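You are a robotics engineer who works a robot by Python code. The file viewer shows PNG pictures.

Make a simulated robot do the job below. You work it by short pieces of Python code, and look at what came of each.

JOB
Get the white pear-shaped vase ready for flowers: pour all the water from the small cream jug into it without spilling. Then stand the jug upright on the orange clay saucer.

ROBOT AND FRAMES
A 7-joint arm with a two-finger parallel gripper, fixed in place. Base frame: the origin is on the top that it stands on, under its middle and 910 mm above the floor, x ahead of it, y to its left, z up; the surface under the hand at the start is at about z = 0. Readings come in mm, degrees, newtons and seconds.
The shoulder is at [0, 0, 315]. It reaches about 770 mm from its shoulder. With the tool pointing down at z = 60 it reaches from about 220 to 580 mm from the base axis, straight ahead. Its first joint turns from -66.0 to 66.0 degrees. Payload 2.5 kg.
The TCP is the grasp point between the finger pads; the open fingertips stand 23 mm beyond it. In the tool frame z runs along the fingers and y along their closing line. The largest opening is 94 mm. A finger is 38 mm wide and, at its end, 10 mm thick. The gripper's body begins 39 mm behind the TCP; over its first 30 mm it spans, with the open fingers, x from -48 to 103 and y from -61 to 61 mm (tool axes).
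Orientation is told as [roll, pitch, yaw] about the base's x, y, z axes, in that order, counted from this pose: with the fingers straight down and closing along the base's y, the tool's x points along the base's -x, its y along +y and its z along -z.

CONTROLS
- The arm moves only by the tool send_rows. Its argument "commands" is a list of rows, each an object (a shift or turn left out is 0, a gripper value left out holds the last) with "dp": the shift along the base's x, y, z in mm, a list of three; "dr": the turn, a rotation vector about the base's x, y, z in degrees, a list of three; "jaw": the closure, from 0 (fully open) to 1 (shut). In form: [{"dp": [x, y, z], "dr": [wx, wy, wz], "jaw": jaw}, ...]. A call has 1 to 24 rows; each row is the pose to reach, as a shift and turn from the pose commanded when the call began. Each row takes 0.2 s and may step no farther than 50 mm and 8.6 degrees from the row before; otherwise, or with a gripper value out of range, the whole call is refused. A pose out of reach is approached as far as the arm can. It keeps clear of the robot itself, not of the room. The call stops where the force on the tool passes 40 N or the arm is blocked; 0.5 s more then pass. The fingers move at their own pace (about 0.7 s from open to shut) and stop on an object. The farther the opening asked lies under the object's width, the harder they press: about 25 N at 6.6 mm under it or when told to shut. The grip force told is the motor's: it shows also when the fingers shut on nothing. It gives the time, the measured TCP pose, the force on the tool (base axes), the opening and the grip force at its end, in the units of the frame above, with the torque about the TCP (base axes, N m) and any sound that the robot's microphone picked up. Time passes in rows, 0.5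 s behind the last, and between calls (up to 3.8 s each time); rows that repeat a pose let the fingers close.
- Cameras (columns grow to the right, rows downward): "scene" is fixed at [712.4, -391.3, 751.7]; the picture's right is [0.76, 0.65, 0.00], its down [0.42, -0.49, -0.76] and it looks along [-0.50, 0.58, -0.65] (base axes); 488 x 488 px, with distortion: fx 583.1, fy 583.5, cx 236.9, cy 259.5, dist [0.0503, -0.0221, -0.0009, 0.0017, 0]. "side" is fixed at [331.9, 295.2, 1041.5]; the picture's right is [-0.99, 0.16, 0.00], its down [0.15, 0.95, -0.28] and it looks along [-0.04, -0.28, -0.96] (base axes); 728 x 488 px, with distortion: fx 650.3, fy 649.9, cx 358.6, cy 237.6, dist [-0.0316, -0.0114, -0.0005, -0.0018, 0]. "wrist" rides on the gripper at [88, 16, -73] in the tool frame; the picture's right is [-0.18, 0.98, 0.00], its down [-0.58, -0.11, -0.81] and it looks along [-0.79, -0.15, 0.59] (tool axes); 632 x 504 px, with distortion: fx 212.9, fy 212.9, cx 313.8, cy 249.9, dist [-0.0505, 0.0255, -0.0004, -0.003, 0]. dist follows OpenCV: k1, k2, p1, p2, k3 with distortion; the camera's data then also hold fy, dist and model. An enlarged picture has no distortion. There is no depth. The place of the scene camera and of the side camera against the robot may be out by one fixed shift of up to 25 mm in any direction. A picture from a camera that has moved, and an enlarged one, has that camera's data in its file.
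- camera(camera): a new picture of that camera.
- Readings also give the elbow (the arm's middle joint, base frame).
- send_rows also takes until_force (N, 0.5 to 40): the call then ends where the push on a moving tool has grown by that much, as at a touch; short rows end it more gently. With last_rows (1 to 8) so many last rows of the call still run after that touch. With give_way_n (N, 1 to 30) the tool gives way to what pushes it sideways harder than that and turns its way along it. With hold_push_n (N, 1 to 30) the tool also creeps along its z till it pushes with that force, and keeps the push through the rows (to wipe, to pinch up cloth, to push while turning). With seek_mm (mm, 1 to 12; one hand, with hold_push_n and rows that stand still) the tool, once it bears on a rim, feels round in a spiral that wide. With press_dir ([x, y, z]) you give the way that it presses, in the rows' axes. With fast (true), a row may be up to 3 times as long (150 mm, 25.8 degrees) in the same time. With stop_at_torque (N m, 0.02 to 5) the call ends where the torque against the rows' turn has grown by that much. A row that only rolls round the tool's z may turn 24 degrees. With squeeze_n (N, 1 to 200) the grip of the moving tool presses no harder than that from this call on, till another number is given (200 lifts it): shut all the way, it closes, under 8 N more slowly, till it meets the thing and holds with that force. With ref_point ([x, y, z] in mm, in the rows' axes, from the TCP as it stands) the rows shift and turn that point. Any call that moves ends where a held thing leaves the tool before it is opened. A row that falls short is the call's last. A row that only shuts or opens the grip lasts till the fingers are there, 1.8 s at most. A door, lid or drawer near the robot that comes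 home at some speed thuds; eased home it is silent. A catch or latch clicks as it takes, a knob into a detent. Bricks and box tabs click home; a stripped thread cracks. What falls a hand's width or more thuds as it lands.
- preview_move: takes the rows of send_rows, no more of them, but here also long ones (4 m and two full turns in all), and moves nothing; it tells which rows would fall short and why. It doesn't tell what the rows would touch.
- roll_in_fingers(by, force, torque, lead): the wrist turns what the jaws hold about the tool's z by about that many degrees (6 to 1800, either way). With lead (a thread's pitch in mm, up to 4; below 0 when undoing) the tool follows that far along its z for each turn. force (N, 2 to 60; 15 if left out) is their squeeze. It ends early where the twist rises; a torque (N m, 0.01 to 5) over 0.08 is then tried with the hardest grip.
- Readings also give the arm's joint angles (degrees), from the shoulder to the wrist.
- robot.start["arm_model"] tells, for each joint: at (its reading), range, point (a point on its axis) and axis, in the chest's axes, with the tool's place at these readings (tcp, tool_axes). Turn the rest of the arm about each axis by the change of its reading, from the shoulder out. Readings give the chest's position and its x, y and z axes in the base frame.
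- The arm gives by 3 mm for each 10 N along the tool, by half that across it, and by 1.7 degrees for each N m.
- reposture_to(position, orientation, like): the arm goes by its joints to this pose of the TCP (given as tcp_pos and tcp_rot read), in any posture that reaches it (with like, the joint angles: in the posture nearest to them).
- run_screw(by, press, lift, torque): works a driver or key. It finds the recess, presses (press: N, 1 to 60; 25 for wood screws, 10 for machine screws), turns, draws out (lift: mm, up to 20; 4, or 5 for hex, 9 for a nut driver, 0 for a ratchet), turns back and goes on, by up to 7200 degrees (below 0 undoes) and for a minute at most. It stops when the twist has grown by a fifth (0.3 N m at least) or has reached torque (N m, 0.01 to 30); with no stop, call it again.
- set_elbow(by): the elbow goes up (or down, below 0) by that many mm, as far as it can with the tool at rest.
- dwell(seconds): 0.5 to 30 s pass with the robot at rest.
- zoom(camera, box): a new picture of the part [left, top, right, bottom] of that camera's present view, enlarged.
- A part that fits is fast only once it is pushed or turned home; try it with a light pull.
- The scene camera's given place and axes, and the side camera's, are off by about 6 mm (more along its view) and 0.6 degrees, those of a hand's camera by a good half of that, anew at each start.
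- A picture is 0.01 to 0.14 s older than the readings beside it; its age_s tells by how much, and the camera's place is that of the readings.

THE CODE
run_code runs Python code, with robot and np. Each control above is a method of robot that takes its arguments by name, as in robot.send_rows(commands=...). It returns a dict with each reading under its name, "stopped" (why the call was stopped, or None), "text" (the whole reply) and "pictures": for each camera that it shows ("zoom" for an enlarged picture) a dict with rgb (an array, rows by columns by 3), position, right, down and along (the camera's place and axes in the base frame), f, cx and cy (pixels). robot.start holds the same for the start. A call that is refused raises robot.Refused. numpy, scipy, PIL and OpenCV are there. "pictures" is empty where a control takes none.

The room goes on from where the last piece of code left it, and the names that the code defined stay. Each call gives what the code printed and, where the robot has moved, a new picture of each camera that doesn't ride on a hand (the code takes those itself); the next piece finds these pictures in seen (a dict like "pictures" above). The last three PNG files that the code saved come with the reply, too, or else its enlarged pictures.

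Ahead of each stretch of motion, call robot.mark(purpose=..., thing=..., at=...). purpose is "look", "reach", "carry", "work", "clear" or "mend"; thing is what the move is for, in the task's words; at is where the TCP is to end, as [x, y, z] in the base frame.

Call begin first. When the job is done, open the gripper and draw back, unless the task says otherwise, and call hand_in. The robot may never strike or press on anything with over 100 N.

Request:
begin()

```text
The code runs in /workdir/runs/start0.
clock: 0.0
tcp_pos: [209.1, 262.9, 426.1]
tcp_rot: [0.0, 0.0, -0.1]
wrist_force: [0.1, -0.2, -0.6]
wrist_torque: [-0.01, 0.0, -0.01]
opening: 93.9
grasp_force: 0.0
joint angles: [-48.7, 1.5, 2.9, 96.9, -0.1, 81.7, 51.6]
elbow: [24.2, 27.7, 613.0]
chest position: [0.3, 0.3, 315.6]
chest axes: [[1.0, 0.0004, 0.0], [-0.0004, 1.0, 0.0], [0.0, 0.0, 1.0]]
at 0 s; pictures: scene, side
```

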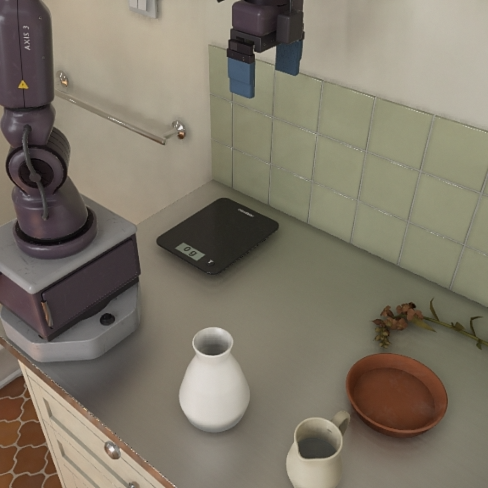

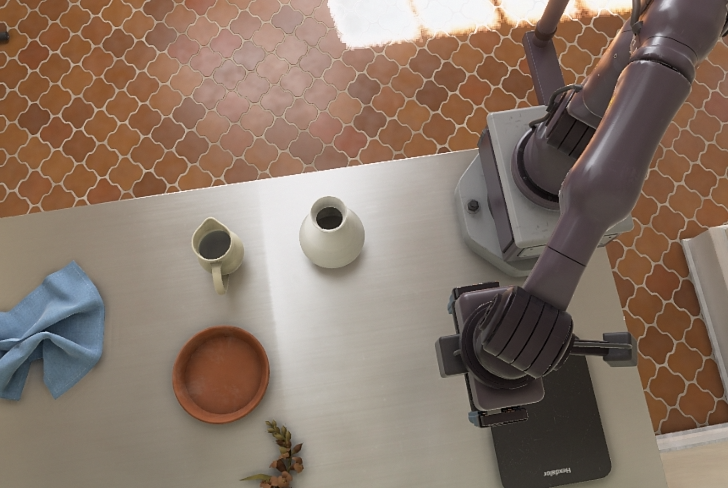

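```python
from PIL import Image
print(robot.start.keys())
print(robot.start['arm_model'])
print(robot.start['text'])
for k,v in robot.start['pictures'].items():
    print(k,{a:b for a,b in v.items() if a!='rgb'})
Z={}
Z['sj']=robot.zoom(camera='scene',box=[270,388,370,488])['pictures']['zoom']
Z['dj']=robot.zoom(camera='side',box=[170,205,270,305])['pictures']['zoom']
w=robot.camera(camera='wrist')['pictures']['wrist']
print({a:b for a,b in w.items() if a!='rgb'})
for k in Z: 
    Image.fromarray(Z[k]['rgb']).save(k+'.png'); print(Z[k]['rgb'].shape,{a:b for a,b in Z[k].items() if a!='rgb'})
Image.fromarray(w['rgb']).save('w.png')
```

```text
dict_keys(['stopped', 'text', 'clock', 'tcp_pos', 'tcp_rot', 'wrist_force', 'wrist_torque', 'opening', 'grasp_force', 'joint angles', 'elbow', 'chest position', 'chest axes', 'pictures', 'arm_model'])
{'at': [-48.73, 1.47, 2.92, 96.88, -0.08, 81.66, 51.63], 'range': [[-64.0, 64.0], [-84.0, 118.0], [-147.0, 147.0], [2.0, 147.0], [-164.0, 164.0], [-115.0, 115.0], [-172.0, 172.0]], 'point': [[0.0, 0.0, -115.0], [0.0, 0.0, 0.0], [1.5, 1.7, 90.0], [22.0, 27.2, 299.2], [83.5, 104.8, 312.3], [208.7, 263.1, 282.7], [208.7, 263.1, 218.7]], 'axis': [[0.0, 0.0, -1.0], [-0.7516, 0.6596, 0.0], [0.0169, 0.0193, 0.9997], [-0.7842, 0.6205, 0.0013], [0.6138, 0.776, -0.1452], [-0.7843, 0.6203, 0.0], [0.0, -0.0001, -1.0]], 'slides': [False, False, False, False, False, False, False], 'tcp': [208.7, 263.1, 111.7], 'tool_axes': [[-1.0, -0.0005, 0.0], [-0.0005, 1.0, -0.0001], [0.0, -0.0001, -1.0]]}
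clock: 0.0
tcp_pos: [209.1, 262.9, 426.1]
tcp_rot: [0.0, 0.0, -0.1]
wrist_force: [0.1, -0.2, -0.6]
wrist_torque: [-0.01, 0.0, -0.01]
opening: 93.9
grasp_force: 0.0
joint angles: [-48.7, 1.5, 2.9, 96.9, -0.1, 81.7, 51.6]
elbow: [24.2, 27.7, 613.0]
chest position: [0.3, 0.3, 315.6]
chest axes: [[1.0, 0.0004, 0.0], [-0.0004, 1.0, 0.0], [0.0, 0.0, 1.0]]
scene {'position': array([ 712.4, -391.3,  751.7]), 'right': array([0.7605, 0.6494, 0.    ]), 'down': array([ 0.4197, -0.4915, -0.7631]), 'along': array([-0.4955,  0.5803, -0.6463]), 'f': 583.1, 'cx': 236.9, 'cy': 259.5, 'fy': 583.5, 'dist': array([ 0.0503, -0.0221, -0.0009,  0.0017,  0.    ]), 'model': 'radial', 'age_s': 0.046}
wrist {'position': array([121.1, 279.4, 500.5]), 'right': array([ 1.836e-01,  9.830e-01, -2.000e-04]), 'down': array([ 0.5814, -0.1084,  0.8064]), 'along': array([ 0.7926, -0.1481, -0.5914]), 'f': 212.9, 'cx': 313.8, 'cy': 249.9, 'fy': 212.9, 'dist': array([-0.0505,  0.0255, -0.0004, -0.003 ,  0.    ]), 'model': 'radial', 'age_s': 0.045}
side {'position': array([ 331.9,  295.2, 1041.5]), 'right': array([-0.9874,  0.1583,  0.    ]), 'down': array([ 0.1519,  0.9474, -0.2817]), 'along': array([-0.0446, -0.2781, -0.9595]), 'f': 650.3, 'cx': 358.6, 'cy': 237.6, 'fy': 649.9, 'dist': array([-0.0316, -0.0114, -0.0005, -0.0018,  0.    ]), 'model': 'radial', 'age_s': 0.049}
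{'position': array([121.1, 279.4, 500.5]), 'right': array([ 1.836e-01,  9.830e-01, -2.000e-04]), 'down': array([ 0.5814, -0.1084,  0.8064]), 'along': array([ 0.7926, -0.1481, -0.5914]), 'f': 212.9, 'cx': 313.8, 'cy': 249.9, 'fy': 212.9, 'dist': array([-0.0505,  0.0255, -0.0004, -0.003 ,  0.    ]), 'model': 'radial', 'age_s': 0.045}
(488, 488, 3) {'position': array([ 712.4, -391.3,  751.7]), 'right': array([0.7605, 0.6494, 0.    ]), 'down': array([ 0.4197, -0.4915, -0.7631]), 'along': array([-0.4955,  0.5803, -0.6463]), 'f': 2856.9, 'cx': -160.3, 'cy': -625.1, 'age_s': 0.046}
(485, 728, 3) {'position': array([ 331.9,  295.2, 1041.5]), 'right': array([-0.9874,  0.1583,  0.    ]), 'down': array([ 0.1519,  0.9474, -0.2817]), 'along': array([-0.0446, -0.2781, -0.9595]), 'f': 3146.4, 'cx': 1035.2, 'cy': 158.0, 'age_s': 0.049}
at 0 s; pictures: sj.png, dj.png, w.png
```

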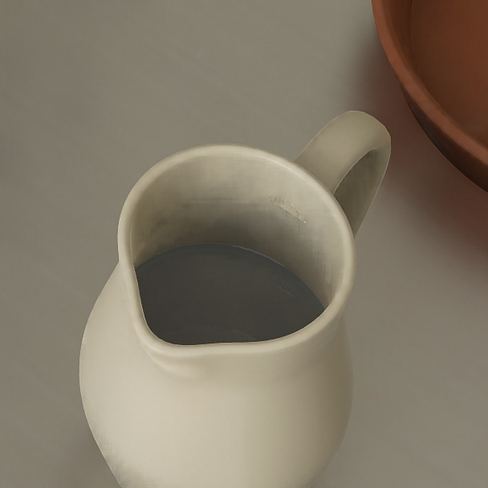

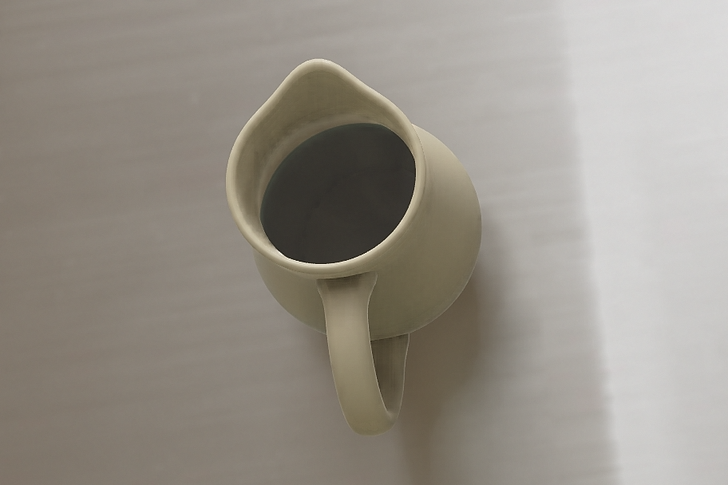

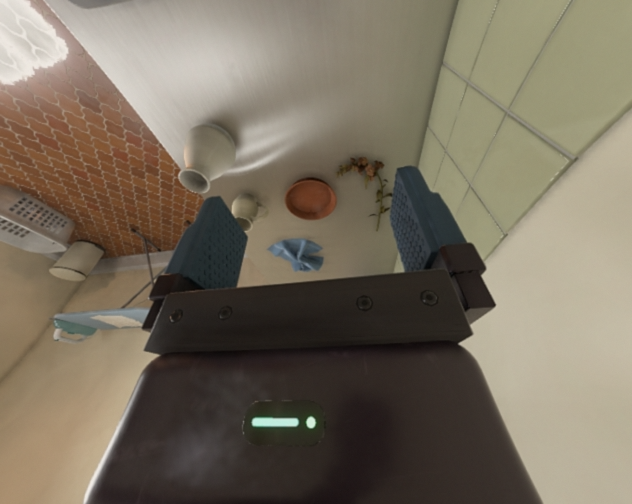

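```python
Z['sv']=robot.zoom(camera='scene',box=[155,320,275,440])['pictures']['zoom']
Z['dv']=robot.zoom(camera='side',box=[270,188,396,272])['pictures']['zoom']
Z['wv']=robot.zoom(camera='wrist',box=[160,110,345,250])['pictures']['zoom']
for k in ['sv','dv','wv']: 
    Image.fromarray(Z[k]['rgb']).save(k+'.png'); print(Z[k]['rgb'].shape,{a:b for a,b in Z[k].items() if a!='rgb'})
```

```text
(488, 488, 3) {'position': array([ 712.4, -391.3,  751.7]), 'right': array([0.7605, 0.6494, 0.    ]), 'down': array([ 0.4197, -0.4915, -0.7631]), 'along': array([-0.4955,  0.5803, -0.6463]), 'f': 2373.7, 'cx': 333.2, 'cy': -244.8, 'age_s': 0.046}
(485, 728, 3) {'position': array([ 331.9,  295.2, 1041.5]), 'right': array([-0.9874,  0.1583,  0.    ]), 'down': array([ 0.1519,  0.9474, -0.2817]), 'along': array([-0.0446, -0.2781, -0.9595]), 'f': 3752.7, 'cx': 511.6, 'cy': 286.4, 'age_s': 0.049}
(504, 632, 3) {'position': array([121.1, 279.4, 500.5]), 'right': array([ 1.836e-01,  9.830e-01, -2.000e-04]), 'down': array([ 0.5814, -0.1084,  0.8064]), 'along': array([ 0.7926, -0.1481, -0.5914]), 'f': 714.3, 'cx': 524.3, 'cy': 491.1, 'age_s': 0.045}
at 0 s; pictures: sv.png, dv.png, wv.png
```

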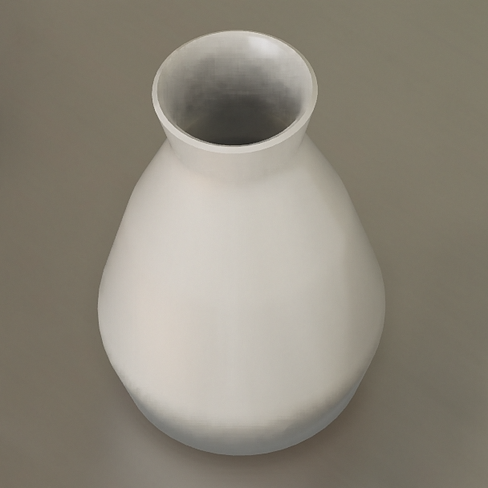

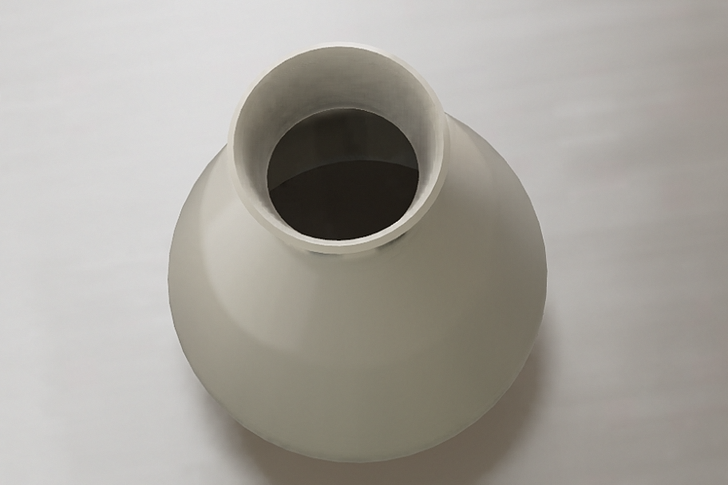

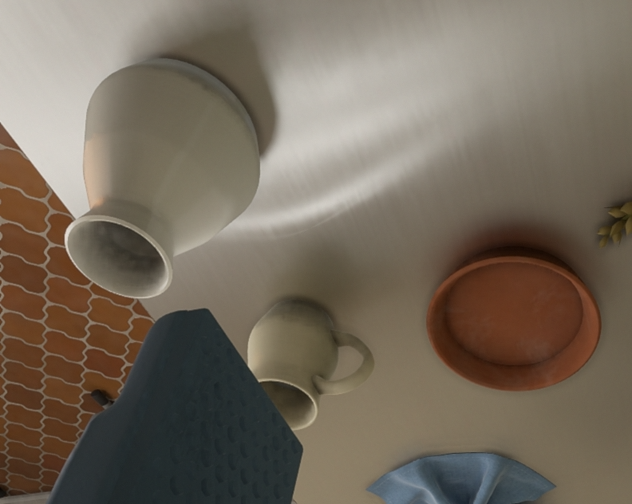

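```python
Z['ss']=robot.zoom(camera='scene',box=[335,335,455,455])['pictures']['zoom']
Z['ds']=robot.zoom(camera='side',box=[140,318,305,428])['pictures']['zoom']
Z['dh']=robot.zoom(camera='side',box=[410,270,650,430])['pictures']['zoom']
Z['sh']=robot.zoom(camera='scene',box=[205,0,325,120])['pictures']['zoom']
for k in ['ss','ds']: 
    Image.fromarray(Z[k]['rgb']).save(k+'.png'); print(Z[k]['rgb'].shape,{a:b for a,b in Z[k].items() if a!='rgb'})
im=Image.new('RGB',(728+488,488)); im.paste(Image.fromarray(Z['dh']['rgb']),(0,0)); im.paste(Image.fromarray(Z['sh']['rgb']),(728,0)); im.save('h.png')
```

```text
(488, 488, 3) {'position': array([ 712.4, -391.3,  751.7]), 'right': array([0.7605, 0.6494, 0.    ]), 'down': array([ 0.4197, -0.4915, -0.7631]), 'along': array([-0.4955,  0.5803, -0.6463]), 'f': 2387.1, 'cx': -397.8, 'cy': -306.9, 'age_s': 0.046}
(485, 728, 3) {'position': array([ 331.9,  295.2, 1041.5]), 'right': array([-0.9874,  0.1583,  0.    ]), 'down': array([ 0.1519,  0.9474, -0.2817]), 'along': array([-0.0446, -0.2781, -0.9595]), 'f': 2838.9, 'cx': 960.3, 'cy': -351.7, 'age_s': 0.049}
at 0 s; pictures: ss.png, ds.png, h.png
```

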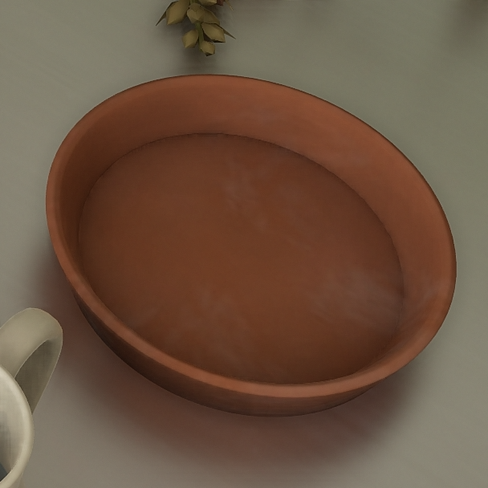

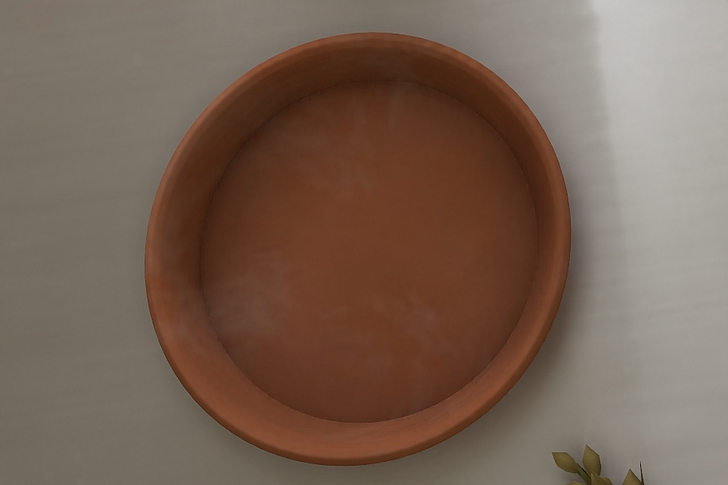

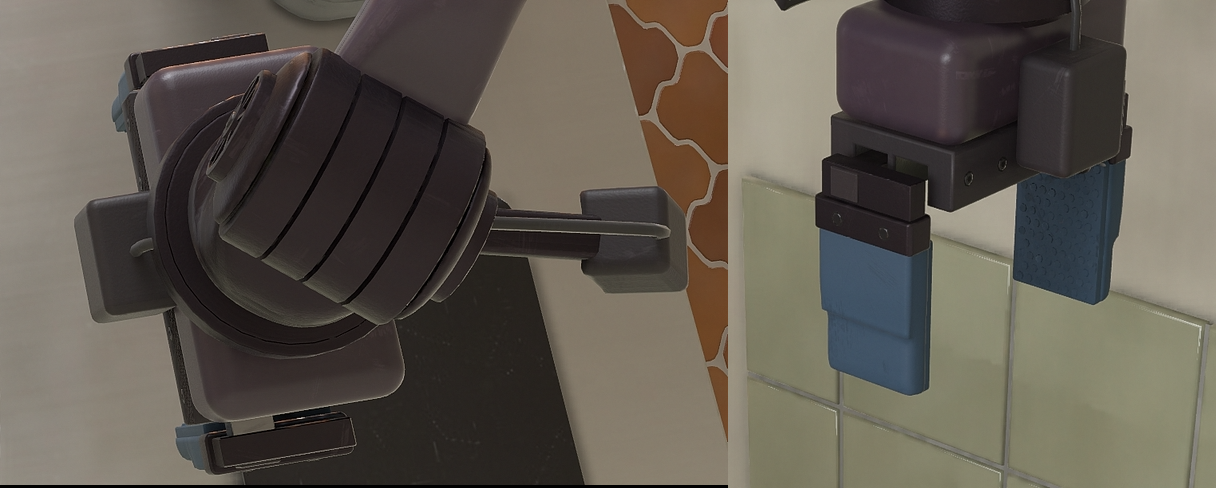

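```python
import cv2
from scipy.optimize import least_squares
from scipy.spatial.transform import Rotation as Rot
def ray(c,u,v):
    if 'dist' in c:
        K=np.array([[c['f'],0,c['cx']],[0,c['fy'],c['cy']],[0,0,1]])
        x,y=cv2.undistortPoints(np.array([[[u,v]]],float),K,np.array(c['dist']))[0,0]
    else: x,y=(u-c['cx'])/c['f'],(v-c['cy'])/c['f']
    d=c['along']+x*c['right']+y*c['down']; return np.array(c['position'],float),d/np.linalg.norm(d)
def proj(c,P):
    P=np.atleast_2d(P)-c['position']; z=P@c['along']; x=P@c['right']/z; y=P@c['down']/z
    if 'dist' in c:
        k1,k2,p1,p2,k3=c['dist']; r2=x*x+y*y; s=1+k1*r2+k2*r2*r2
        x,y=x*s+2*p1*x*y+p2*(r2+2*x*x), y*s+p1*(r2+2*y*y)+2*p2*x*y
    return np.stack([c['cx']+c['f']*x,c['cy']+c.get('fy',c['f'])*y],1)
def tri(obs):
    A=np.zeros((3,3));b=np.zeros(3);R=[]
    for c,u,v in obs:
        o,d=ray(c,u,v);M=np.eye(3)-np.outer(d,d);A+=M;b+=M@o;R.append((o,M))
    p=np.linalg.solve(A,b);return p.round(1),[round(float(np.linalg.norm(M@(p-o))),1) for o,M in R]
def onz(c,u,v,z):
    o,d=ray(c,u,v);return o+d*(z-o[2])/d[2]
ob={'vase':[(Z['sv'],235,90),(Z['dv'],338,145),(Z['wv'],118,257)],
'saucer':[(Z['ss'],251,234),(Z['ds'],358,248),(Z['wv'],514,323)],
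'jug':[(Z['sj'],237,247),(Z['dj'],326,182),(Z['wv'],283,404)]}
for k,o in ob.items(): print(k,tri(o),tri(o[:2]),tri([o[0],o[2]]),tri(o[1:]))
print('spout',tri([(Z['sj'],152,347),(Z['dj'],318,61)]))
print('finger tips',proj(Z['sh'],np.array([[209.1+19,262.9-57,403.1],[209.1-19,262.9-57,403.1],[209.1+19,262.9+47,403.1],[209.1-19,262.9+47,403.1]])))
```

```text
vase (array([330.7,  -3.7, 142.9]), [5.2, 5.9, 2.0]) (array([331.9,  -4.7, 146.3]), [5.2, 5.2]) (array([331.8,  -0.9, 141.4]), [2.4, 2.4]) (array([329.5,  -7.1, 139.8]), [3.4, 3.4])
saucer (array([533.7, 189.2,  10. ]), [4.8, 7.3, 4.5]) (array([534.4, 185.1,  16.9]), [4.9, 4.9]) (array([535.4, 194. ,   6.8]), [1.6, 1.6]) (array([532. , 187.7,   8.9]), [5.6, 5.6])
jug (array([512.9,  -2.2,  90.9]), [3.6, 6.8, 3.8]) (array([512.6,  -4.5,  94.4]), [4.8, 4.8]) (array([515. ,   0.9,  88.9]), [0.3, 0.3]) (array([510.7,  -2.5,  92. ]), [5.2, 5.2])
spout (array([512. , -43.6,  95.7]), [5.9, 5.9])
finger tips [[187.25169702 371.96955301]
 [103.0792055  341.5821224 ]
 [367.74954786 279.21570724]
 [285.46404304 252.84663262]]
at 0 s; pictures: none, as the robot has not moved
```

```python
for nm,uv,z in [('spout',(318,60),95),('rimback',(346,277),92),('h0L',(317,281),80),('h0R',(377,276),80),('h1L',(326,330),84),('h1R',(369,325),84),('h2L',(331,380),76),('h2R',(375,375),76),('hend',(370,434),60)]:
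    print(nm,onz(Z['dj'],*uv,z).round(1))
def onplane(c,u,v,p0,n):
    o,d=ray(c,u,v);return o+d*((np.array(p0)-o)@n)/(d@n)
Z['wj']=robot.zoom(camera='wrist',box=[220,185,280,235])['pictures']['zoom']
Image.fromarray(Z['wj']['rgb']).save('wj.png'); print({a:b for a,b in Z['wj'].items() if a!='rgb'})
AM=robot.start['arm_model']; CH=np.array([0.3,0.3,315.0])
def fk(q,allp=False):
    R=np.eye(3);t=np.zeros(3);pts=[]
    for i in range(7):
        a=np.array(AM['axis'][i]);a=a/np.linalg.norm(a);p=np.array(AM['point'][i])
        pts.append(R@p+t+CH)
        Ri=Rot.from_rotvec(a*np.radians(q[i]-AM['at'][i])).as_matrix()
        t=R@(p-Ri@p)+t;R=R@Ri
    P=R@np.array(AM['tcp'])+t+CH; T=R@np.array(AM['tool_axes']).T
    return (P,T,np.array(pts)) if allp else (P,T)
R0=np.diag([-1.,1,-1])
def Rx(a): return Rot.from_euler('x',a,degrees=True).as_matrix()
def Rz(a): return Rot.from_euler('z',a,degrees=True).as_matrix()
def rpy2R(r): return Rot.from_euler('xyz',r,degrees=True).as_matrix()@R0
def R2rpy(R): return Rot.from_matrix(R@R0.T).as_euler('xyz',degrees=True)
def toolR(down,yaw=0): return Rz(yaw)@Rx(-(90-down))@Rz(90)@R0
print(toolR(32),R2rpy(toolR(32)))
cmdP=np.array(robot.start['tcp_pos'],float); cmdR=rpy2R(robot.start['tcp_rot'])
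def row(P,R,jaw=None):
    r={'dp':[float(x) for x in np.array(P)-cmdP],'dr':[float(x) for x in Rot.from_matrix(R@cmdR.T).as_rotvec(degrees=True)]}
    if jaw is not None: r['jaw']=float(jaw)
    return r
G=np.array([514,55,58.]);Rg=toolR(32)
sp_t=Rg.T@(np.array([512,-43,95.])-G)
for yaw in [0,20,40]:
    rows=[row([430,150,220],toolR(50,-20)),row(G-60*Rg[:,2],Rg),row(G,Rg),row(G+[0,0,90],Rg)]
    for th in [0,30,60,90,110,125]:
        R=Rz(yaw)@Rx(th)@Rg
        rows.append(row(np.array([331,5,160])-R@sp_t,R))
    print(yaw,robot.preview_move(commands=rows)['text'])
```

```text
spout [506.9 -47.   95. ]
rimback [505.6  24.2  92. ]
h0L [516.9  20.6  80. ]
h0R [498.1  21.9  80. ]
h1L [514.8  37.9  84. ]
h1R [501.4  38.4  84. ]
h2L [516.4  52.   76. ]
h2R [502.6  52.6  76. ]
hend [508.9  67.4  60. ]
{'position': array([121.1, 279.4, 500.5]), 'right': array([ 1.836e-01,  9.830e-01, -2.000e-04]), 'down': array([ 0.5814, -0.1084,  0.8064]), 'along': array([ 0.7926, -0.1481, -0.5914]), 'f': 2120.1, 'cx': 955.0, 'cy': 652.2, 'age_s': 0.045}
[[-2.22044605e-16 -1.00000000e+00  0.00000000e+00]
 [-5.29919264e-01  1.17665714e-16 -8.48048096e-01]
 [ 8.48048096e-01 -1.88304504e-16 -5.29919264e-01]] [-3.18055468e-14  5.80000000e+01  9.00000000e+01]
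0 every row is in reach
20 every row is in reach
40 every row is in reach
at 0 s; pictures: scene, side, wj.png
```

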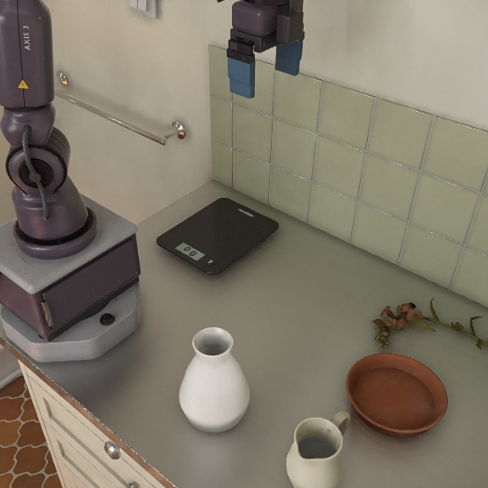

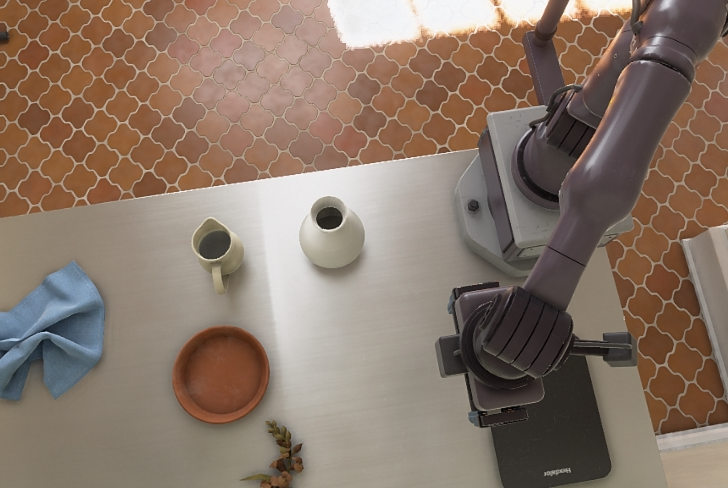

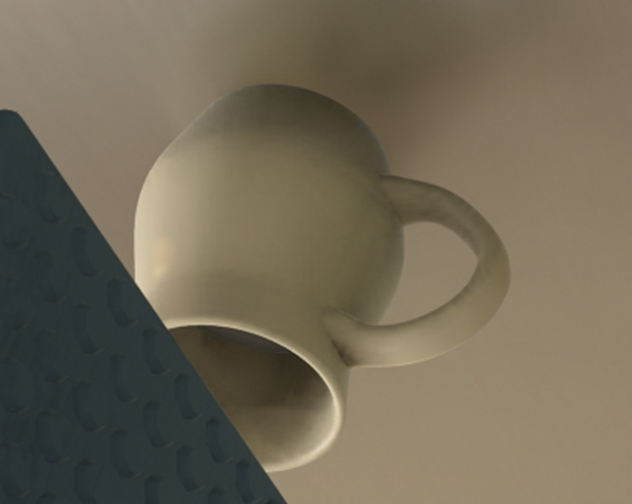

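```python
for uv in [(380,176),(430,182),(470,203),(497,236),(510,275),(500,305),(470,338),(420,361),(355,366)]:
    print('outer',onplane(Z['wj'],*uv,[515,0,0],np.array([1,0,0.])).round(1))
for uv in [(405,222),(440,224),(470,245),(477,268),(460,296),(420,316),(380,324)]:
    print('inner',onplane(Z['wj'],*uv,[515,0,0],np.array([1,0,0.])).round(1))
from scipy.spatial.transform import Slerp
LOG=[]
def show(r):
    print({k:r[k] for k in ['stopped','clock','tcp_pos','tcp_rot','wrist_force','wrist_torque','opening','grasp_force','joint angles','elbow'] if k in r})
    extra=[k for k in r if k not in ['stopped','clock','tcp_pos','tcp_rot','wrist_force','wrist_torque','opening','grasp_force','joint angles','elbow','text','pictures','chest position','chest axes']]
    if extra: print({k:r[k] for k in extra})
def go(poses,**kw):
    global cmdP,cmdR
    rows=[row(*p) for p in poses]
    r=robot.send_rows(commands=rows,**kw)
    if r['stopped']: 
        cmdP=np.array(r['tcp_pos'],float);cmdR=rpy2R(r['tcp_rot']);print(r['text'])
    else: cmdP=np.array(poses[-1][0],float);cmdR=poses[-1][1]
    LOG.append(r);show(r);return r
def ease(n,a=0.25):
    t=(np.arange(n)+.5)/n; v=np.minimum(1,np.minimum(t,1-t)/a); s=np.cumsum(v); return s/s[-1]
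def line(P,R,n,jaw=None,j0=0,a=.25):
    sl=Slerp([0,1],Rot.from_matrix([cmdR,R]))
    return [(cmdP+(np.array(P)-cmdP)*s,sl(min(s,1)).as_matrix(),None if jaw is None else j0+(jaw-j0)*s) for s in ease(n,a)]
W=[w]; POSE=[(cmdP.copy(),cmdR.copy())]
robot.mark(purpose='reach',thing='small cream jug',at=[514,55,58])
r=go(line([440,160,215],toolR(50,-22),15))
w1=robot.camera(camera='wrist')['pictures']['wrist'];W.append(w1);POSE.append((np.array(r['tcp_pos']),rpy2R(r['tcp_rot'])))
Image.fromarray(w1['rgb']).save('w.png')
```

```text
outer [515.   28.2   3.5]
outer [515.   45.2   9.7]
outer [515.   59.7  22. ]
outer [515.   70.3  38.2]
outer [515.   76.5  55.6]
outer [515.   75.1  67.4]
outer [515.   67.8  79.1]
outer [515.   54.   85.5]
outer [515.   34.5  84. ]
inner [515.   40.   26.2]
inner [515.   51.4  29.4]
inner [515.   62.3  40.4]
inner [515.   65.9  50.7]
inner [515.   62.3  61.4]
inner [515.   51.2  67.4]
inner [515.   39.3  68.4]
{'stopped': None, 'clock': 3.4, 'tcp_pos': [440.1, 159.9, 215.9], 'tcp_rot': [0.2, 39.9, 68.1], 'wrist_force': [0.1, -0.9, -0.5], 'wrist_torque': [-0.04, 0.03, -0.02], 'opening': 93.9, 'grasp_force': 0.1, 'joint angles': [-28.8, 56.9, -0.6, 59.3, -23.8, 95.9, -35.3], 'elbow': [234.2, 127.2, 458.9]}
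{"joints allow a turn about the tool's z of": [240.0, -150.0]}
at 3 s; pictures: scene, side, w.png
```

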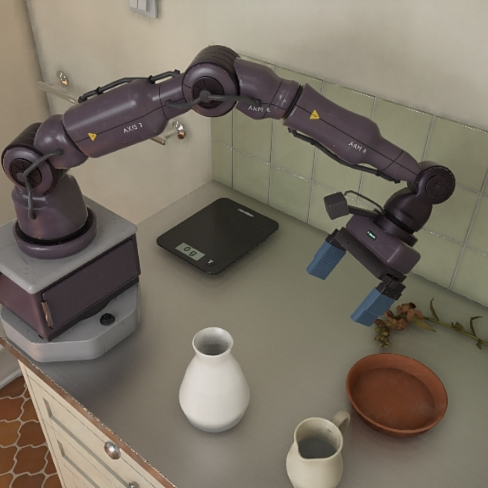

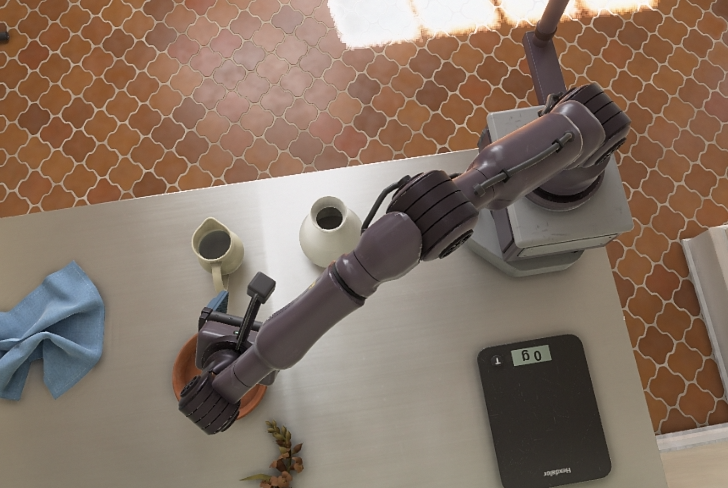

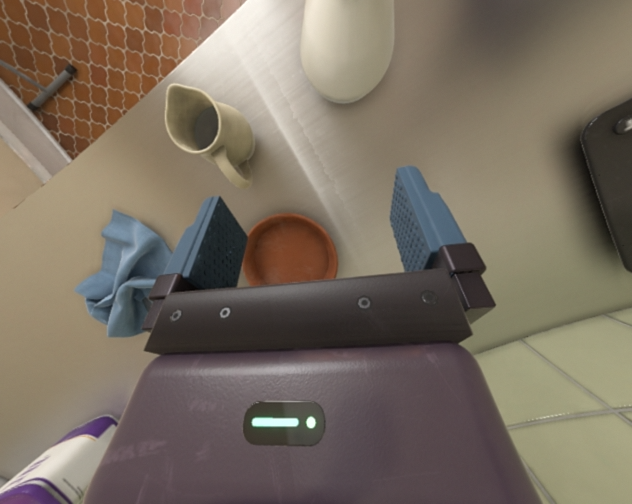

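```python
Z['w1j']=robot.zoom(camera='wrist',box=[140,75,290,195])['pictures']['zoom']
Z['w1s']=robot.zoom(camera='wrist',box=[228,195,353,295])['pictures']['zoom']
Z['w1v']=robot.zoom(camera='wrist',box=[275,0,425,120])['pictures']['zoom']
Z['w1f']=robot.zoom(camera='wrist',box=[170,120,470,360])['pictures']['zoom']
Z['sh1']=robot.zoom(camera='scene',box=[295,205,425,335])['pictures']['zoom']
Z['dh1']=robot.zoom(camera='side',box=[170,262,305,352])['pictures']['zoom']
def sheet(keys,fn):
    ims=[Z[k]['rgb'] if isinstance(k,str) else k for k in keys]
    im=Image.new('RGB',(sum(i.shape[1] for i in ims),max(i.shape[0] for i in ims)));x=0
    for i in ims: im.paste(Image.fromarray(i),(x,0));x+=i.shape[1]
    im.save(fn)
sheet(['w1j','w1s'],'a.png');sheet(['sh1','dh1'],'b.png');sheet(['w1f','w1v'],'c.png')
print({a:b for a,b in w1.items() if a!='rgb'})
for (P,R),c in zip(POSE,W): print(R.T@(c['position']-P),R.T@c['along'],R.T@c['right'])
```

```text
{'position': array([417. , 146.9, 328.4]), 'right': array([-0.859 ,  0.4985, -0.117 ]), 'down': array([0.4613, 0.8527, 0.2455]), 'along': array([ 0.2222,  0.1568, -0.9623]), 'f': 212.9, 'cx': 313.8, 'cy': 249.9, 'fy': 212.9, 'dist': array([-0.0505,  0.0255, -0.0004, -0.003 ,  0.    ]), 'model': 'radial', 'age_s': 0.03}
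[ 88.02866389  16.34638597 -74.4       ] [-0.79285728 -0.14671643  0.5914    ] [-1.81884063e-01  9.83318945e-01  2.00000000e-04]
[ 88.02643947  16.83904031 -72.98392067] [-0.79245882 -0.14974546  0.59124081] [-0.18408669  0.98294469  0.0020203 ]
at 3 s; pictures: a.png, b.png, c.png
```

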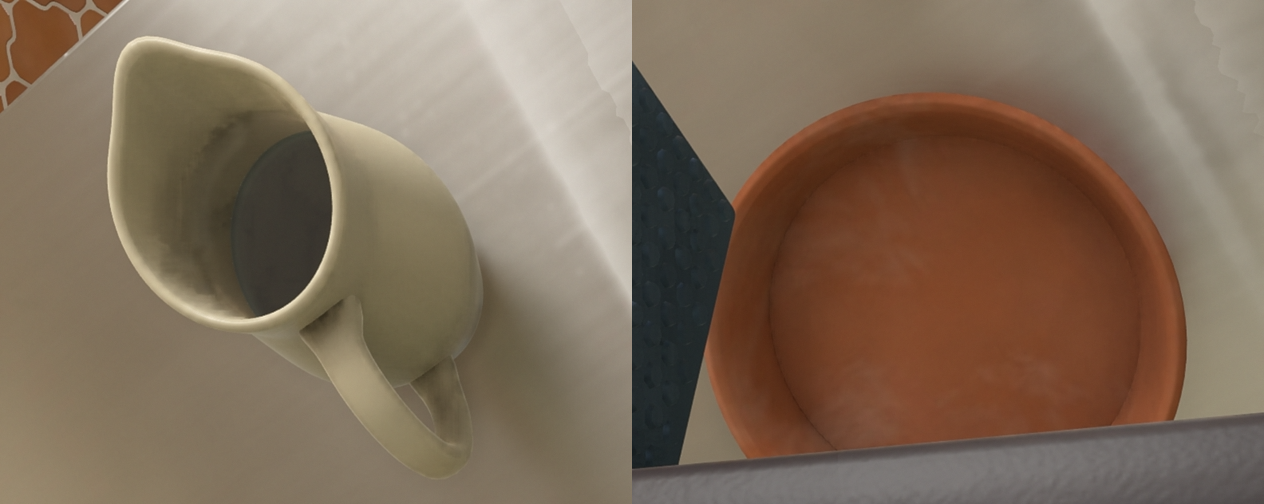

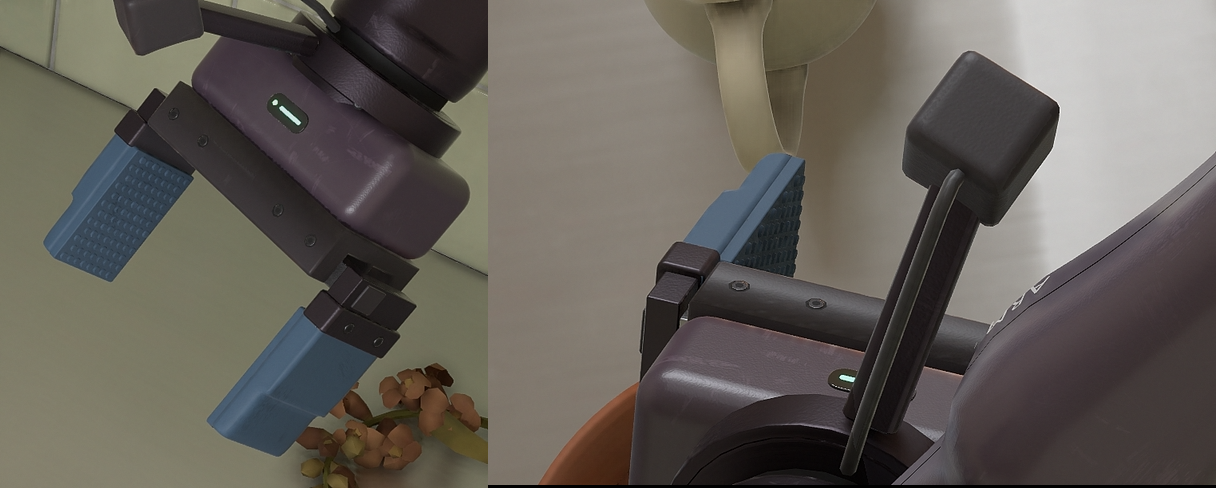

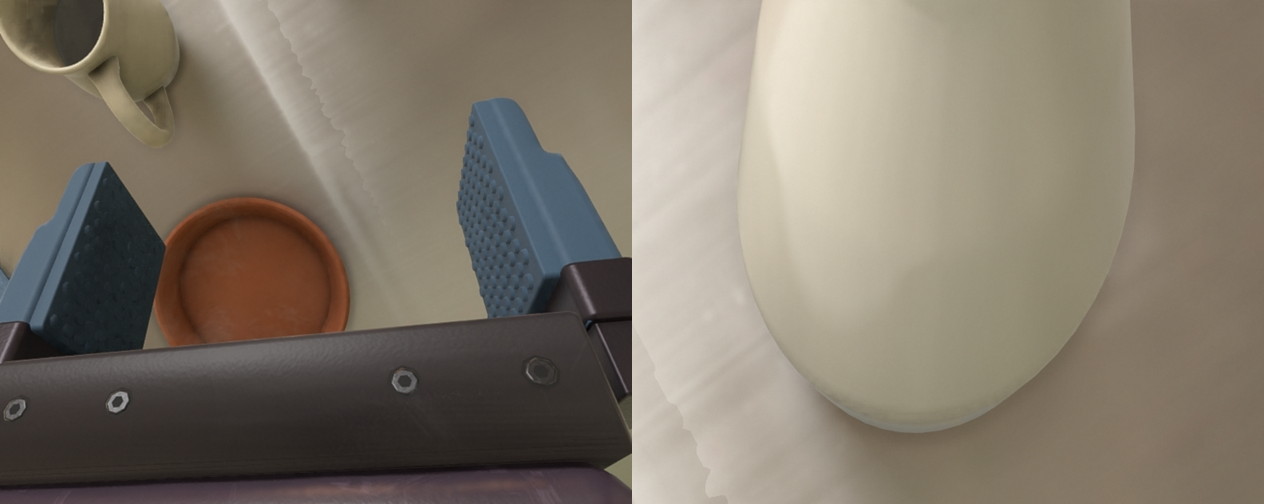

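```python
from scipy.ndimage import map_coordinates,gaussian_filter
def camid(k): return {'s':0,'d':1,'w':2}[k[0]]
def corr(c,x):
    B=np.stack([c['right'],c['down'],c['along']],1); U,_,V=np.linalg.svd(B);B=U@V
    B2=B@Rot.from_rotvec(np.radians(x[3:6])).as_matrix()
    d=dict(c);d['position']=c['position']+B@x[:3];d['right'],d['down'],d['along']=B2.T;return d
CIRC={'vase':[331,-3,143,27],'srim':[534,190,15,75],'sflo':[534,190,0,60],'jug':[513,-2,92,32]}
CO=[('vase','sv',[(152,95),(165,58),(195,37),(235,30),(280,40),(308,63),(318,92),(305,127),(275,147),(235,154),(195,147),(165,125)]),
('vase','dv',[(227,148),(240,100),(280,59),(338,42),(395,57),(435,95),(448,145),(435,197),(395,238),(335,254),(280,238),(240,198)]),
('vase','wv',[(65,238),(74,220),(98,214),(130,222),(160,245),(173,274),(164,293),(140,298),(105,289),(77,266)]),
('srim','ss',[(46,200),(70,130),(130,88),(205,74),(300,90),(390,143),(440,207),(457,275),(435,340),(380,381)]),
('srim','ds',[(145,265),(170,160),(250,70),(370,32),(480,62),(548,140),(572,230),(548,335),(470,425),(345,466),(240,438),(170,360)]),
('srim','wv',[(427,322),(440,357),(475,382),(520,390),(565,380),(593,354),(601,325),(590,292),(445,280)]),
('srim','w1s',[(108,196),(170,133),(240,100),(305,92),(400,113),(480,168),(535,250),(554,340),(545,410),(76,360),(92,415)]),
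('sflo','ss',[(78,235),(100,178),(150,142),(210,133),(290,151),(360,196),(398,255),(404,295)]),
('sflo','ds',[(201,265),(220,180),(280,110),(375,81),(460,102),(520,165),(538,240),(515,325),(450,397),(355,422),(270,398),(218,335)]),
('sflo','w1s',[(138,310),(160,225),(220,162),(310,135),(400,158),(470,220),(507,320),(500,385),(160,395)]),
('jug','sj',[(118,235),(130,195),(165,160),(220,144),(280,158),(330,193),(354,245),(352,290),(325,330),(285,349)]),
('jug','dj',[(226,185),(234,145),(240,228),(275,263),(320,278),(370,268),(408,232),(426,180),(418,140)]),
('jug','wj',[(185,319),(240,327),(295,354),(332,388),(344,420),(330,453),(290,470)]),
('jug','w1j',[(107,175),(118,235),(150,286),(195,320),(245,333),(295,313),(330,265),(341,205),(330,145),(300,97)])]
# tool points: name, key, pose idx, uv
TO=[('tip',(1,-1),'w1f',1,(107,162)),('tip',(-1,-1),'w1f',1,(166,245)),('tip',(1,1),'w1f',1,(473,102)),('tip',(-1,1),'w1f',1,(458,208)),
('s2',-1,'w1f',1,(15,409)),('s1',-1,'w1f',1,(118,402)),('s1',1,'w1f',1,(404,380.5)),('s2',1,'w1f',1,(540.5,371)),
('s2',1,'sh1',1,(174,114)),('s1',1,'sh1',1,(203,141)),('s1',-1,'sh1',1,(278.5,211)),('s2',-1,'sh1',1,(311,241.5)),('tip',(-1,1),'sh1',1,(111,282)),('tip',(1,1),'sh1',1,(53,256)),
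('s2',-1,'dh1',1,(252,286)),('s1',-1,'dh1',1,(328,303.5)),('tip',(1,-1),'dh1',1,(317,160)),
('tip',(-1,1),'sh',0,(372,304)),('tip',(1,1),'sh',0,(286,276))]
PTS={'spout':[512,-44,95]}
PO=[('spout','dj',(318,60)),('spout','w1j',(128,39)),('spout','sj',(150,350))]
def unpack(x):
    cams=x[:18].reshape(3,6);t=x[18:24];i=24;C={};P={}
    for k in CIRC: C[k]=x[i:i+4];i+=4
    for k in PTS: P[k]=x[i:i+3];i+=3
    return cams,t,C,P
def resid(x,verbose=False):
    cams,t,C,P=unpack(x);out=[]
    out+=list((cams[:2]/[12,12,14,.5,.5,.5]).ravel())+list(cams[2]/[2.5,2.5,3,.3,.3,.3])
    out+=[(t[0]-19)/1,(t[1]-23)/.7]+list((C['srim'][:2]-C['sflo'][:2])/.3)
    for nm,k,uvs in CO:
        c=corr(Z[k],cams[camid(k)]);e=[np.linalg.norm(onz(c,u,v,C[nm][2])[:2]-C[nm][:2])-C[nm][3] for u,v in uvs]
        out+=list(np.array(e)/1.0)
        if verbose: print(nm,k,np.round(e,1))
    for nm,s,k,pi,uv in TO:
        p={'tip':lambda:[s[0]*t[0],s[1]*47,t[1]],'s1':lambda:[t[2],s*t[4],t[3]],'s2':lambda:[t[2],s*t[5],t[3]]}[nm]()
        Pw=POSE[pi][0]+POSE[pi][1]@p;c=corr(Z[k],cams[camid(k)])
        e=(proj(c,Pw)[0]-uv)*((Pw-c['position'])@c['along'])/c['f'];out+=list(e/.6)
        if verbose: print(nm,s,k,e.round(1))
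    for nm,k,uv in PO:
        c=corr(Z[k],cams[camid(k)]);Pw=P[nm]
        e=(proj(c,Pw)[0]-uv)*((Pw-c['position'])@c['along'])/c['f'];out+=list(e/1.)
        if verbose: print(nm,k,e.round(1))
    return np.array(out)
def BA(verbose=True):
    global cams,tt,CC,PP
    x0=np.r_[np.zeros(18),19,23,15,-48,22,42,np.ravel(list(CIRC.values())),np.ravel(list(PTS.values()))]
    s=least_squares(resid,x0,loss='soft_l1');resid(s.x,verbose)
    cams,tt,CC,PP=unpack(s.x);sd=unpack(np.sqrt(np.diag(np.linalg.inv(s.jac.T@s.jac))))
    np.set_printoptions(suppress=True,precision=2,linewidth=160)
    print(cams,tt);[print(k,CC[k],sd[2][k]) for k in CC];print(PP)
BA()
def cz(k): return corr(Z[k],cams[camid(k)])
```

```text
vase sv [-0.   0.6  0.6 -0.  -0.4 -0.4  0.1  0.8  0.5 -0.2 -0.2 -0.5]
vase dv [-0.2 -0.1 -0.   0.3  0.1  0.1 -0.3 -0.3 -0.2 -0.2 -0.5 -0.4]
vase wv [-0.2  0.1  0.1  0.4  0.1  0.3  0.8  0.   0.3 -0.5]
srim ss [ 0.1  0.7  0.3  0.1  0.3  0.2  0.3  0.8  0.7 -0.5]
srim ds [ 0.3  0.1  0.   0.3  0.7 -0.1  0.2 -0.2 -0.5  0.1  0.6 -0.1]
srim wv [-0.2 -0.7 -1.4 -0.8  1.5  0.5 -0.8 -1.5  0.3]
srim w1s [-1.  -0.7  0.1  0.5  0.6  0.3 -0.2 -0.6 -0.5 -0.6 -0.1]
sflo ss [ 0.3 -0.1  0.4 -0.  -0.7  0.1  0.3  0.3]
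sflo ds [-0.1  0.2  0.5 -0.3  0.   0.3  0.2 -0.6  0.1 -0.3  0.6 -0.2]
sflo w1s [-0.1 -0.4 -0.1  0.6  0.  -0.7 -0.5  0.1  0. ]
jug sj [-0.1 -0.2 -0.   0.3 -0.4 -0.  -0.3  0.2  0.6  0.2]
jug dj [ 0.1  0.2 -0.4  0.2  1.7  2.4  1.3  0.5 -0.4]
jug wj [ 0.3 -0.9 -2.2 -1.3 -0.4  0.3 -0.5]
jug w1j [ 0.  -0.  -0.4 -0.4  0.5  0.2 -0.1 -0.1  0.1 -0.2]
tip (1, -1) w1f [ 0.6 -0.8]
tip (-1, -1) w1f [0.5 0.2]
tip (1, 1) w1f [-0.4 -0.1]
tip (-1, 1) w1f [-0.7  0.5]
s2 -1 w1f [-0.1 -0.1]
s1 -1 w1f [-0.1 -0.1]
s1 1 w1f [0.2 0.1]
s2 1 w1f [0.2 0. ]
s2 1 sh1 [0.3 0.1]
s1 1 sh1 [0.3 0.1]
s1 -1 sh1 [-0.1  0. ]
s2 -1 sh1 [-0.2 -0. ]
tip (-1, 1) sh1 [ 0.8 -0.3]
tip (1, 1) sh1 [1.1 0.5]
s2 -1 dh1 [-0.1 -0.1]
s1 -1 dh1 [-0.1  0.1]
tip (1, -1) dh1 [0.9 0. ]
tip (-1, 1) sh [-2.  -0.6]
tip (1, 1) sh [-0.1  0.1]
spout dj [-0.7 -0.5]
spout w1j [0.2 0.6]
spout sj [-0.7 -0.3]
[[ 0.51 -5.56  7.26  0.26  0.04 -0.09]
 [ 4.44 13.66 -4.5   0.03 -0.25 -0.32]
 [ 1.55 -0.32  4.43 -0.05  0.15  0.05]] [ 18.55  23.92  25.65 -46.81  21.51  39.2 ]
vase [329.9    7.31 147.8   28.03] [0.66 0.69 1.08 0.2 ]
srim [529.89 197.67  22.49  74.95] [0.67 0.83 1.63 0.35]
sflo [529.97 197.6    4.03  60.36] [0.69 0.84 1.84 0.36]
jug [510.17   7.27  97.61  30.97] [0.58 0.92 1.09 0.24]
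{'spout': array([509.79, -32.02,  97.41])}
at 3 s; pictures: none, as the robot has not moved
```

```python
ex=np.array([1,0,0.])
for uv in [(380,176),(430,182),(470,203),(497,236),(510,275),(500,305),(470,338),(420,361),(355,366)]:
    print('outer',onplane(cz('wj'),*uv,[505,0,0],ex).round(1),onplane(cz('wj'),*uv,[517,0,0],ex).round(1))
for uv in [(405,222),(440,224),(470,245),(477,268),(460,296),(420,316),(380,324)]:
    print('inner',onplane(cz('wj'),*uv,[505,0,0],ex).round(1),onplane(cz('wj'),*uv,[517,0,0],ex).round(1))
for nm,uv,z in [('h0L',(317,281),82),('h0R',(377,276),82),('h1L',(326,330),84),('h1R',(369,325),84),('h2L',(331,380),76),('h2R',(375,375),76),('hend',(370,434),62)]:
    print(nm,onz(cz('dj'),*uv,z).round(1))
print(tri([(cz('dj'),317,281),(cz('w1j'),300,333)]),tri([(cz('dj'),377,276),(cz('w1j'),358,298)]))
for uv in [(362,335),(385,378),(420,418),(455,445),(471,430),(465,390),(453,358)]: print('near edge',onplane(cz('w1j'),*uv,[505,0,0],ex).round(1))
for uv in [(325,368),(355,415),(400,458),(440,479),(465,465)]: print('far edge',onplane(cz('w1j'),*uv,[518,0,0],ex).round(1))
# water level
for k,uvs in [('w1j',[(232,220),(250,170),(300,132),(238,280)]),('dj',[(260,215),(290,155),(355,122)]),('sj',[(140,263),(210,243),(280,263),(320,300)])]:
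    for z in [55,60,65,70]:
        print(k,z,[round(float(np.linalg.norm(onz(cz(k),*uv,z)[:2]-CC['jug'][:2])),1) for uv in uvs])
```

```text
outer [505.  40.  19.] [517.   32.4   3.9]
outer [505.   56.4  25. ] [517.   49.3  10.1]
outer [505.   70.2  36.8] [517.   63.6  22.2]
outer [505.   80.4  52.4] [517.   74.   38.4]
outer [505.   86.3  69.1] [517.   80.2  55.6]
outer [505.   84.9  80.5] [517.   78.8  67.3]
outer [505.   77.9  91.7] [517.   71.5  78.9]
outer [505.   64.6  97.9] [517.   57.8  85.3]
outer [505.   45.8  96.4] [517.   38.4  83.7]
inner [505.   51.2  40.8] [517.   44.   26.4]
inner [505.   62.2  43.9] [517.   55.4  29.6]
inner [505.   72.7  54.5] [517.   66.1  40.5]
inner [505.   76.1  64.4] [517.   69.7  50.7]
inner [505.   72.6  74.7] [517.   66.1  61.4]
inner [505.   61.9  80.4] [517.   55.   67.3]
inner [505.   50.5  81.4] [517.   43.2  68.2]
h0L [518.9  36.   82. ]
h0R [500.1  37.3  82. ]
h1L [517.1  52.8  84. ]
h1R [503.7  53.2  84. ]
h2L [518.5  66.9  76. ]
h2R [504.7  67.4  76. ]
hend [510.6  82.7  62. ]
(array([518.7,  35.8,  82. ]), [0.2, 0.2]) (array([500.3,  36.3,  79.2]), [0.3, 0.3])
near edge [505.   43.7  78.3]
near edge [505.   57.   80.5]
near edge [505.   68.3  73.1]
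near edge [505.   75.8  58.8]
near edge [505.   68.7  36.8]
near edge [505.   51.9  18.8]
near edge [505.   38.6  11.2]
far edge [518.   46.4  81.6]
far edge [518.   60.6  81.1]
far edge [518.   73.2  69.5]
far edge [518.   79.4  50.2]
far edge [518.   73.   21.8]
w1j 55 [27.8, 28.1, 29.8, 28.5]
w1j 60 [24.2, 24.7, 27.8, 25.8]
w1j 65 [20.6, 21.3, 26.0, 23.3]
w1j 70 [17.0, 18.0, 24.7, 21.1]
dj 55 [30.7, 29.6, 30.9]
dj 60 [29.5, 27.7, 29.3]
dj 65 [28.3, 25.8, 27.8]
dj 70 [27.2, 23.9, 26.3]
sj 55 [30.2, 28.6, 28.8, 29.9]
sj 60 [28.4, 25.4, 25.8, 28.0]
sj 65 [26.9, 22.2, 22.9, 26.3]
sj 70 [25.6, 19.0, 20.1, 25.0]
at 3 s; pictures: none, as the robot has not moved
```

```python
Rg=toolR(30,-1);G=np.array([511.3,73,65.])
robot.mark(purpose='reach',thing='small cream jug',at=list(G))
ps=line([511.5,98,112],Rg,9,jaw=0.45,a=.3)
print(robot.preview_move(commands=[row(*p) for p in ps]+[row(G,Rg)])['text'])
r=go(ps)
w2=robot.camera(camera='wrist')['pictures']['wrist'];W.append(w2);POSE.append((np.array(r['tcp_pos']),rpy2R(r['tcp_rot'])))
Z['w2j']=robot.zoom(camera='wrist',box=[160,0,460,240])['pictures']['zoom']
Z['sh2']=robot.zoom(camera='scene',box=[280,328,440,488])['pictures']['zoom']
Z['dh2']=robot.zoom(camera='side',box=[110,210,305,340])['pictures']['zoom']
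sheet([w2['rgb'],'w2j'],'a.png');sheet(['sh2','dh2'],'b.png')
```

```text
every row is in reach
{'stopped': None, 'clock': 5.7, 'tcp_pos': [510.0, 97.1, 112.3], 'tcp_rot': [0.1, 59.9, 89.3], 'wrist_force': [1.3, 0.0, -0.1], 'wrist_torque': [-0.01, -0.01, 0.0], 'opening': 52.6, 'grasp_force': 0.0, 'joint angles': [-28.7, 81.2, -8.7, 41.3, -42.7, 91.2, -51.5], 'elbow': [266.3, 138.6, 333.0]}
{"joints allow a turn about the tool's z of": [240.0, -120.0]}
at 6 s; pictures: scene, side, a.png, b.png
```

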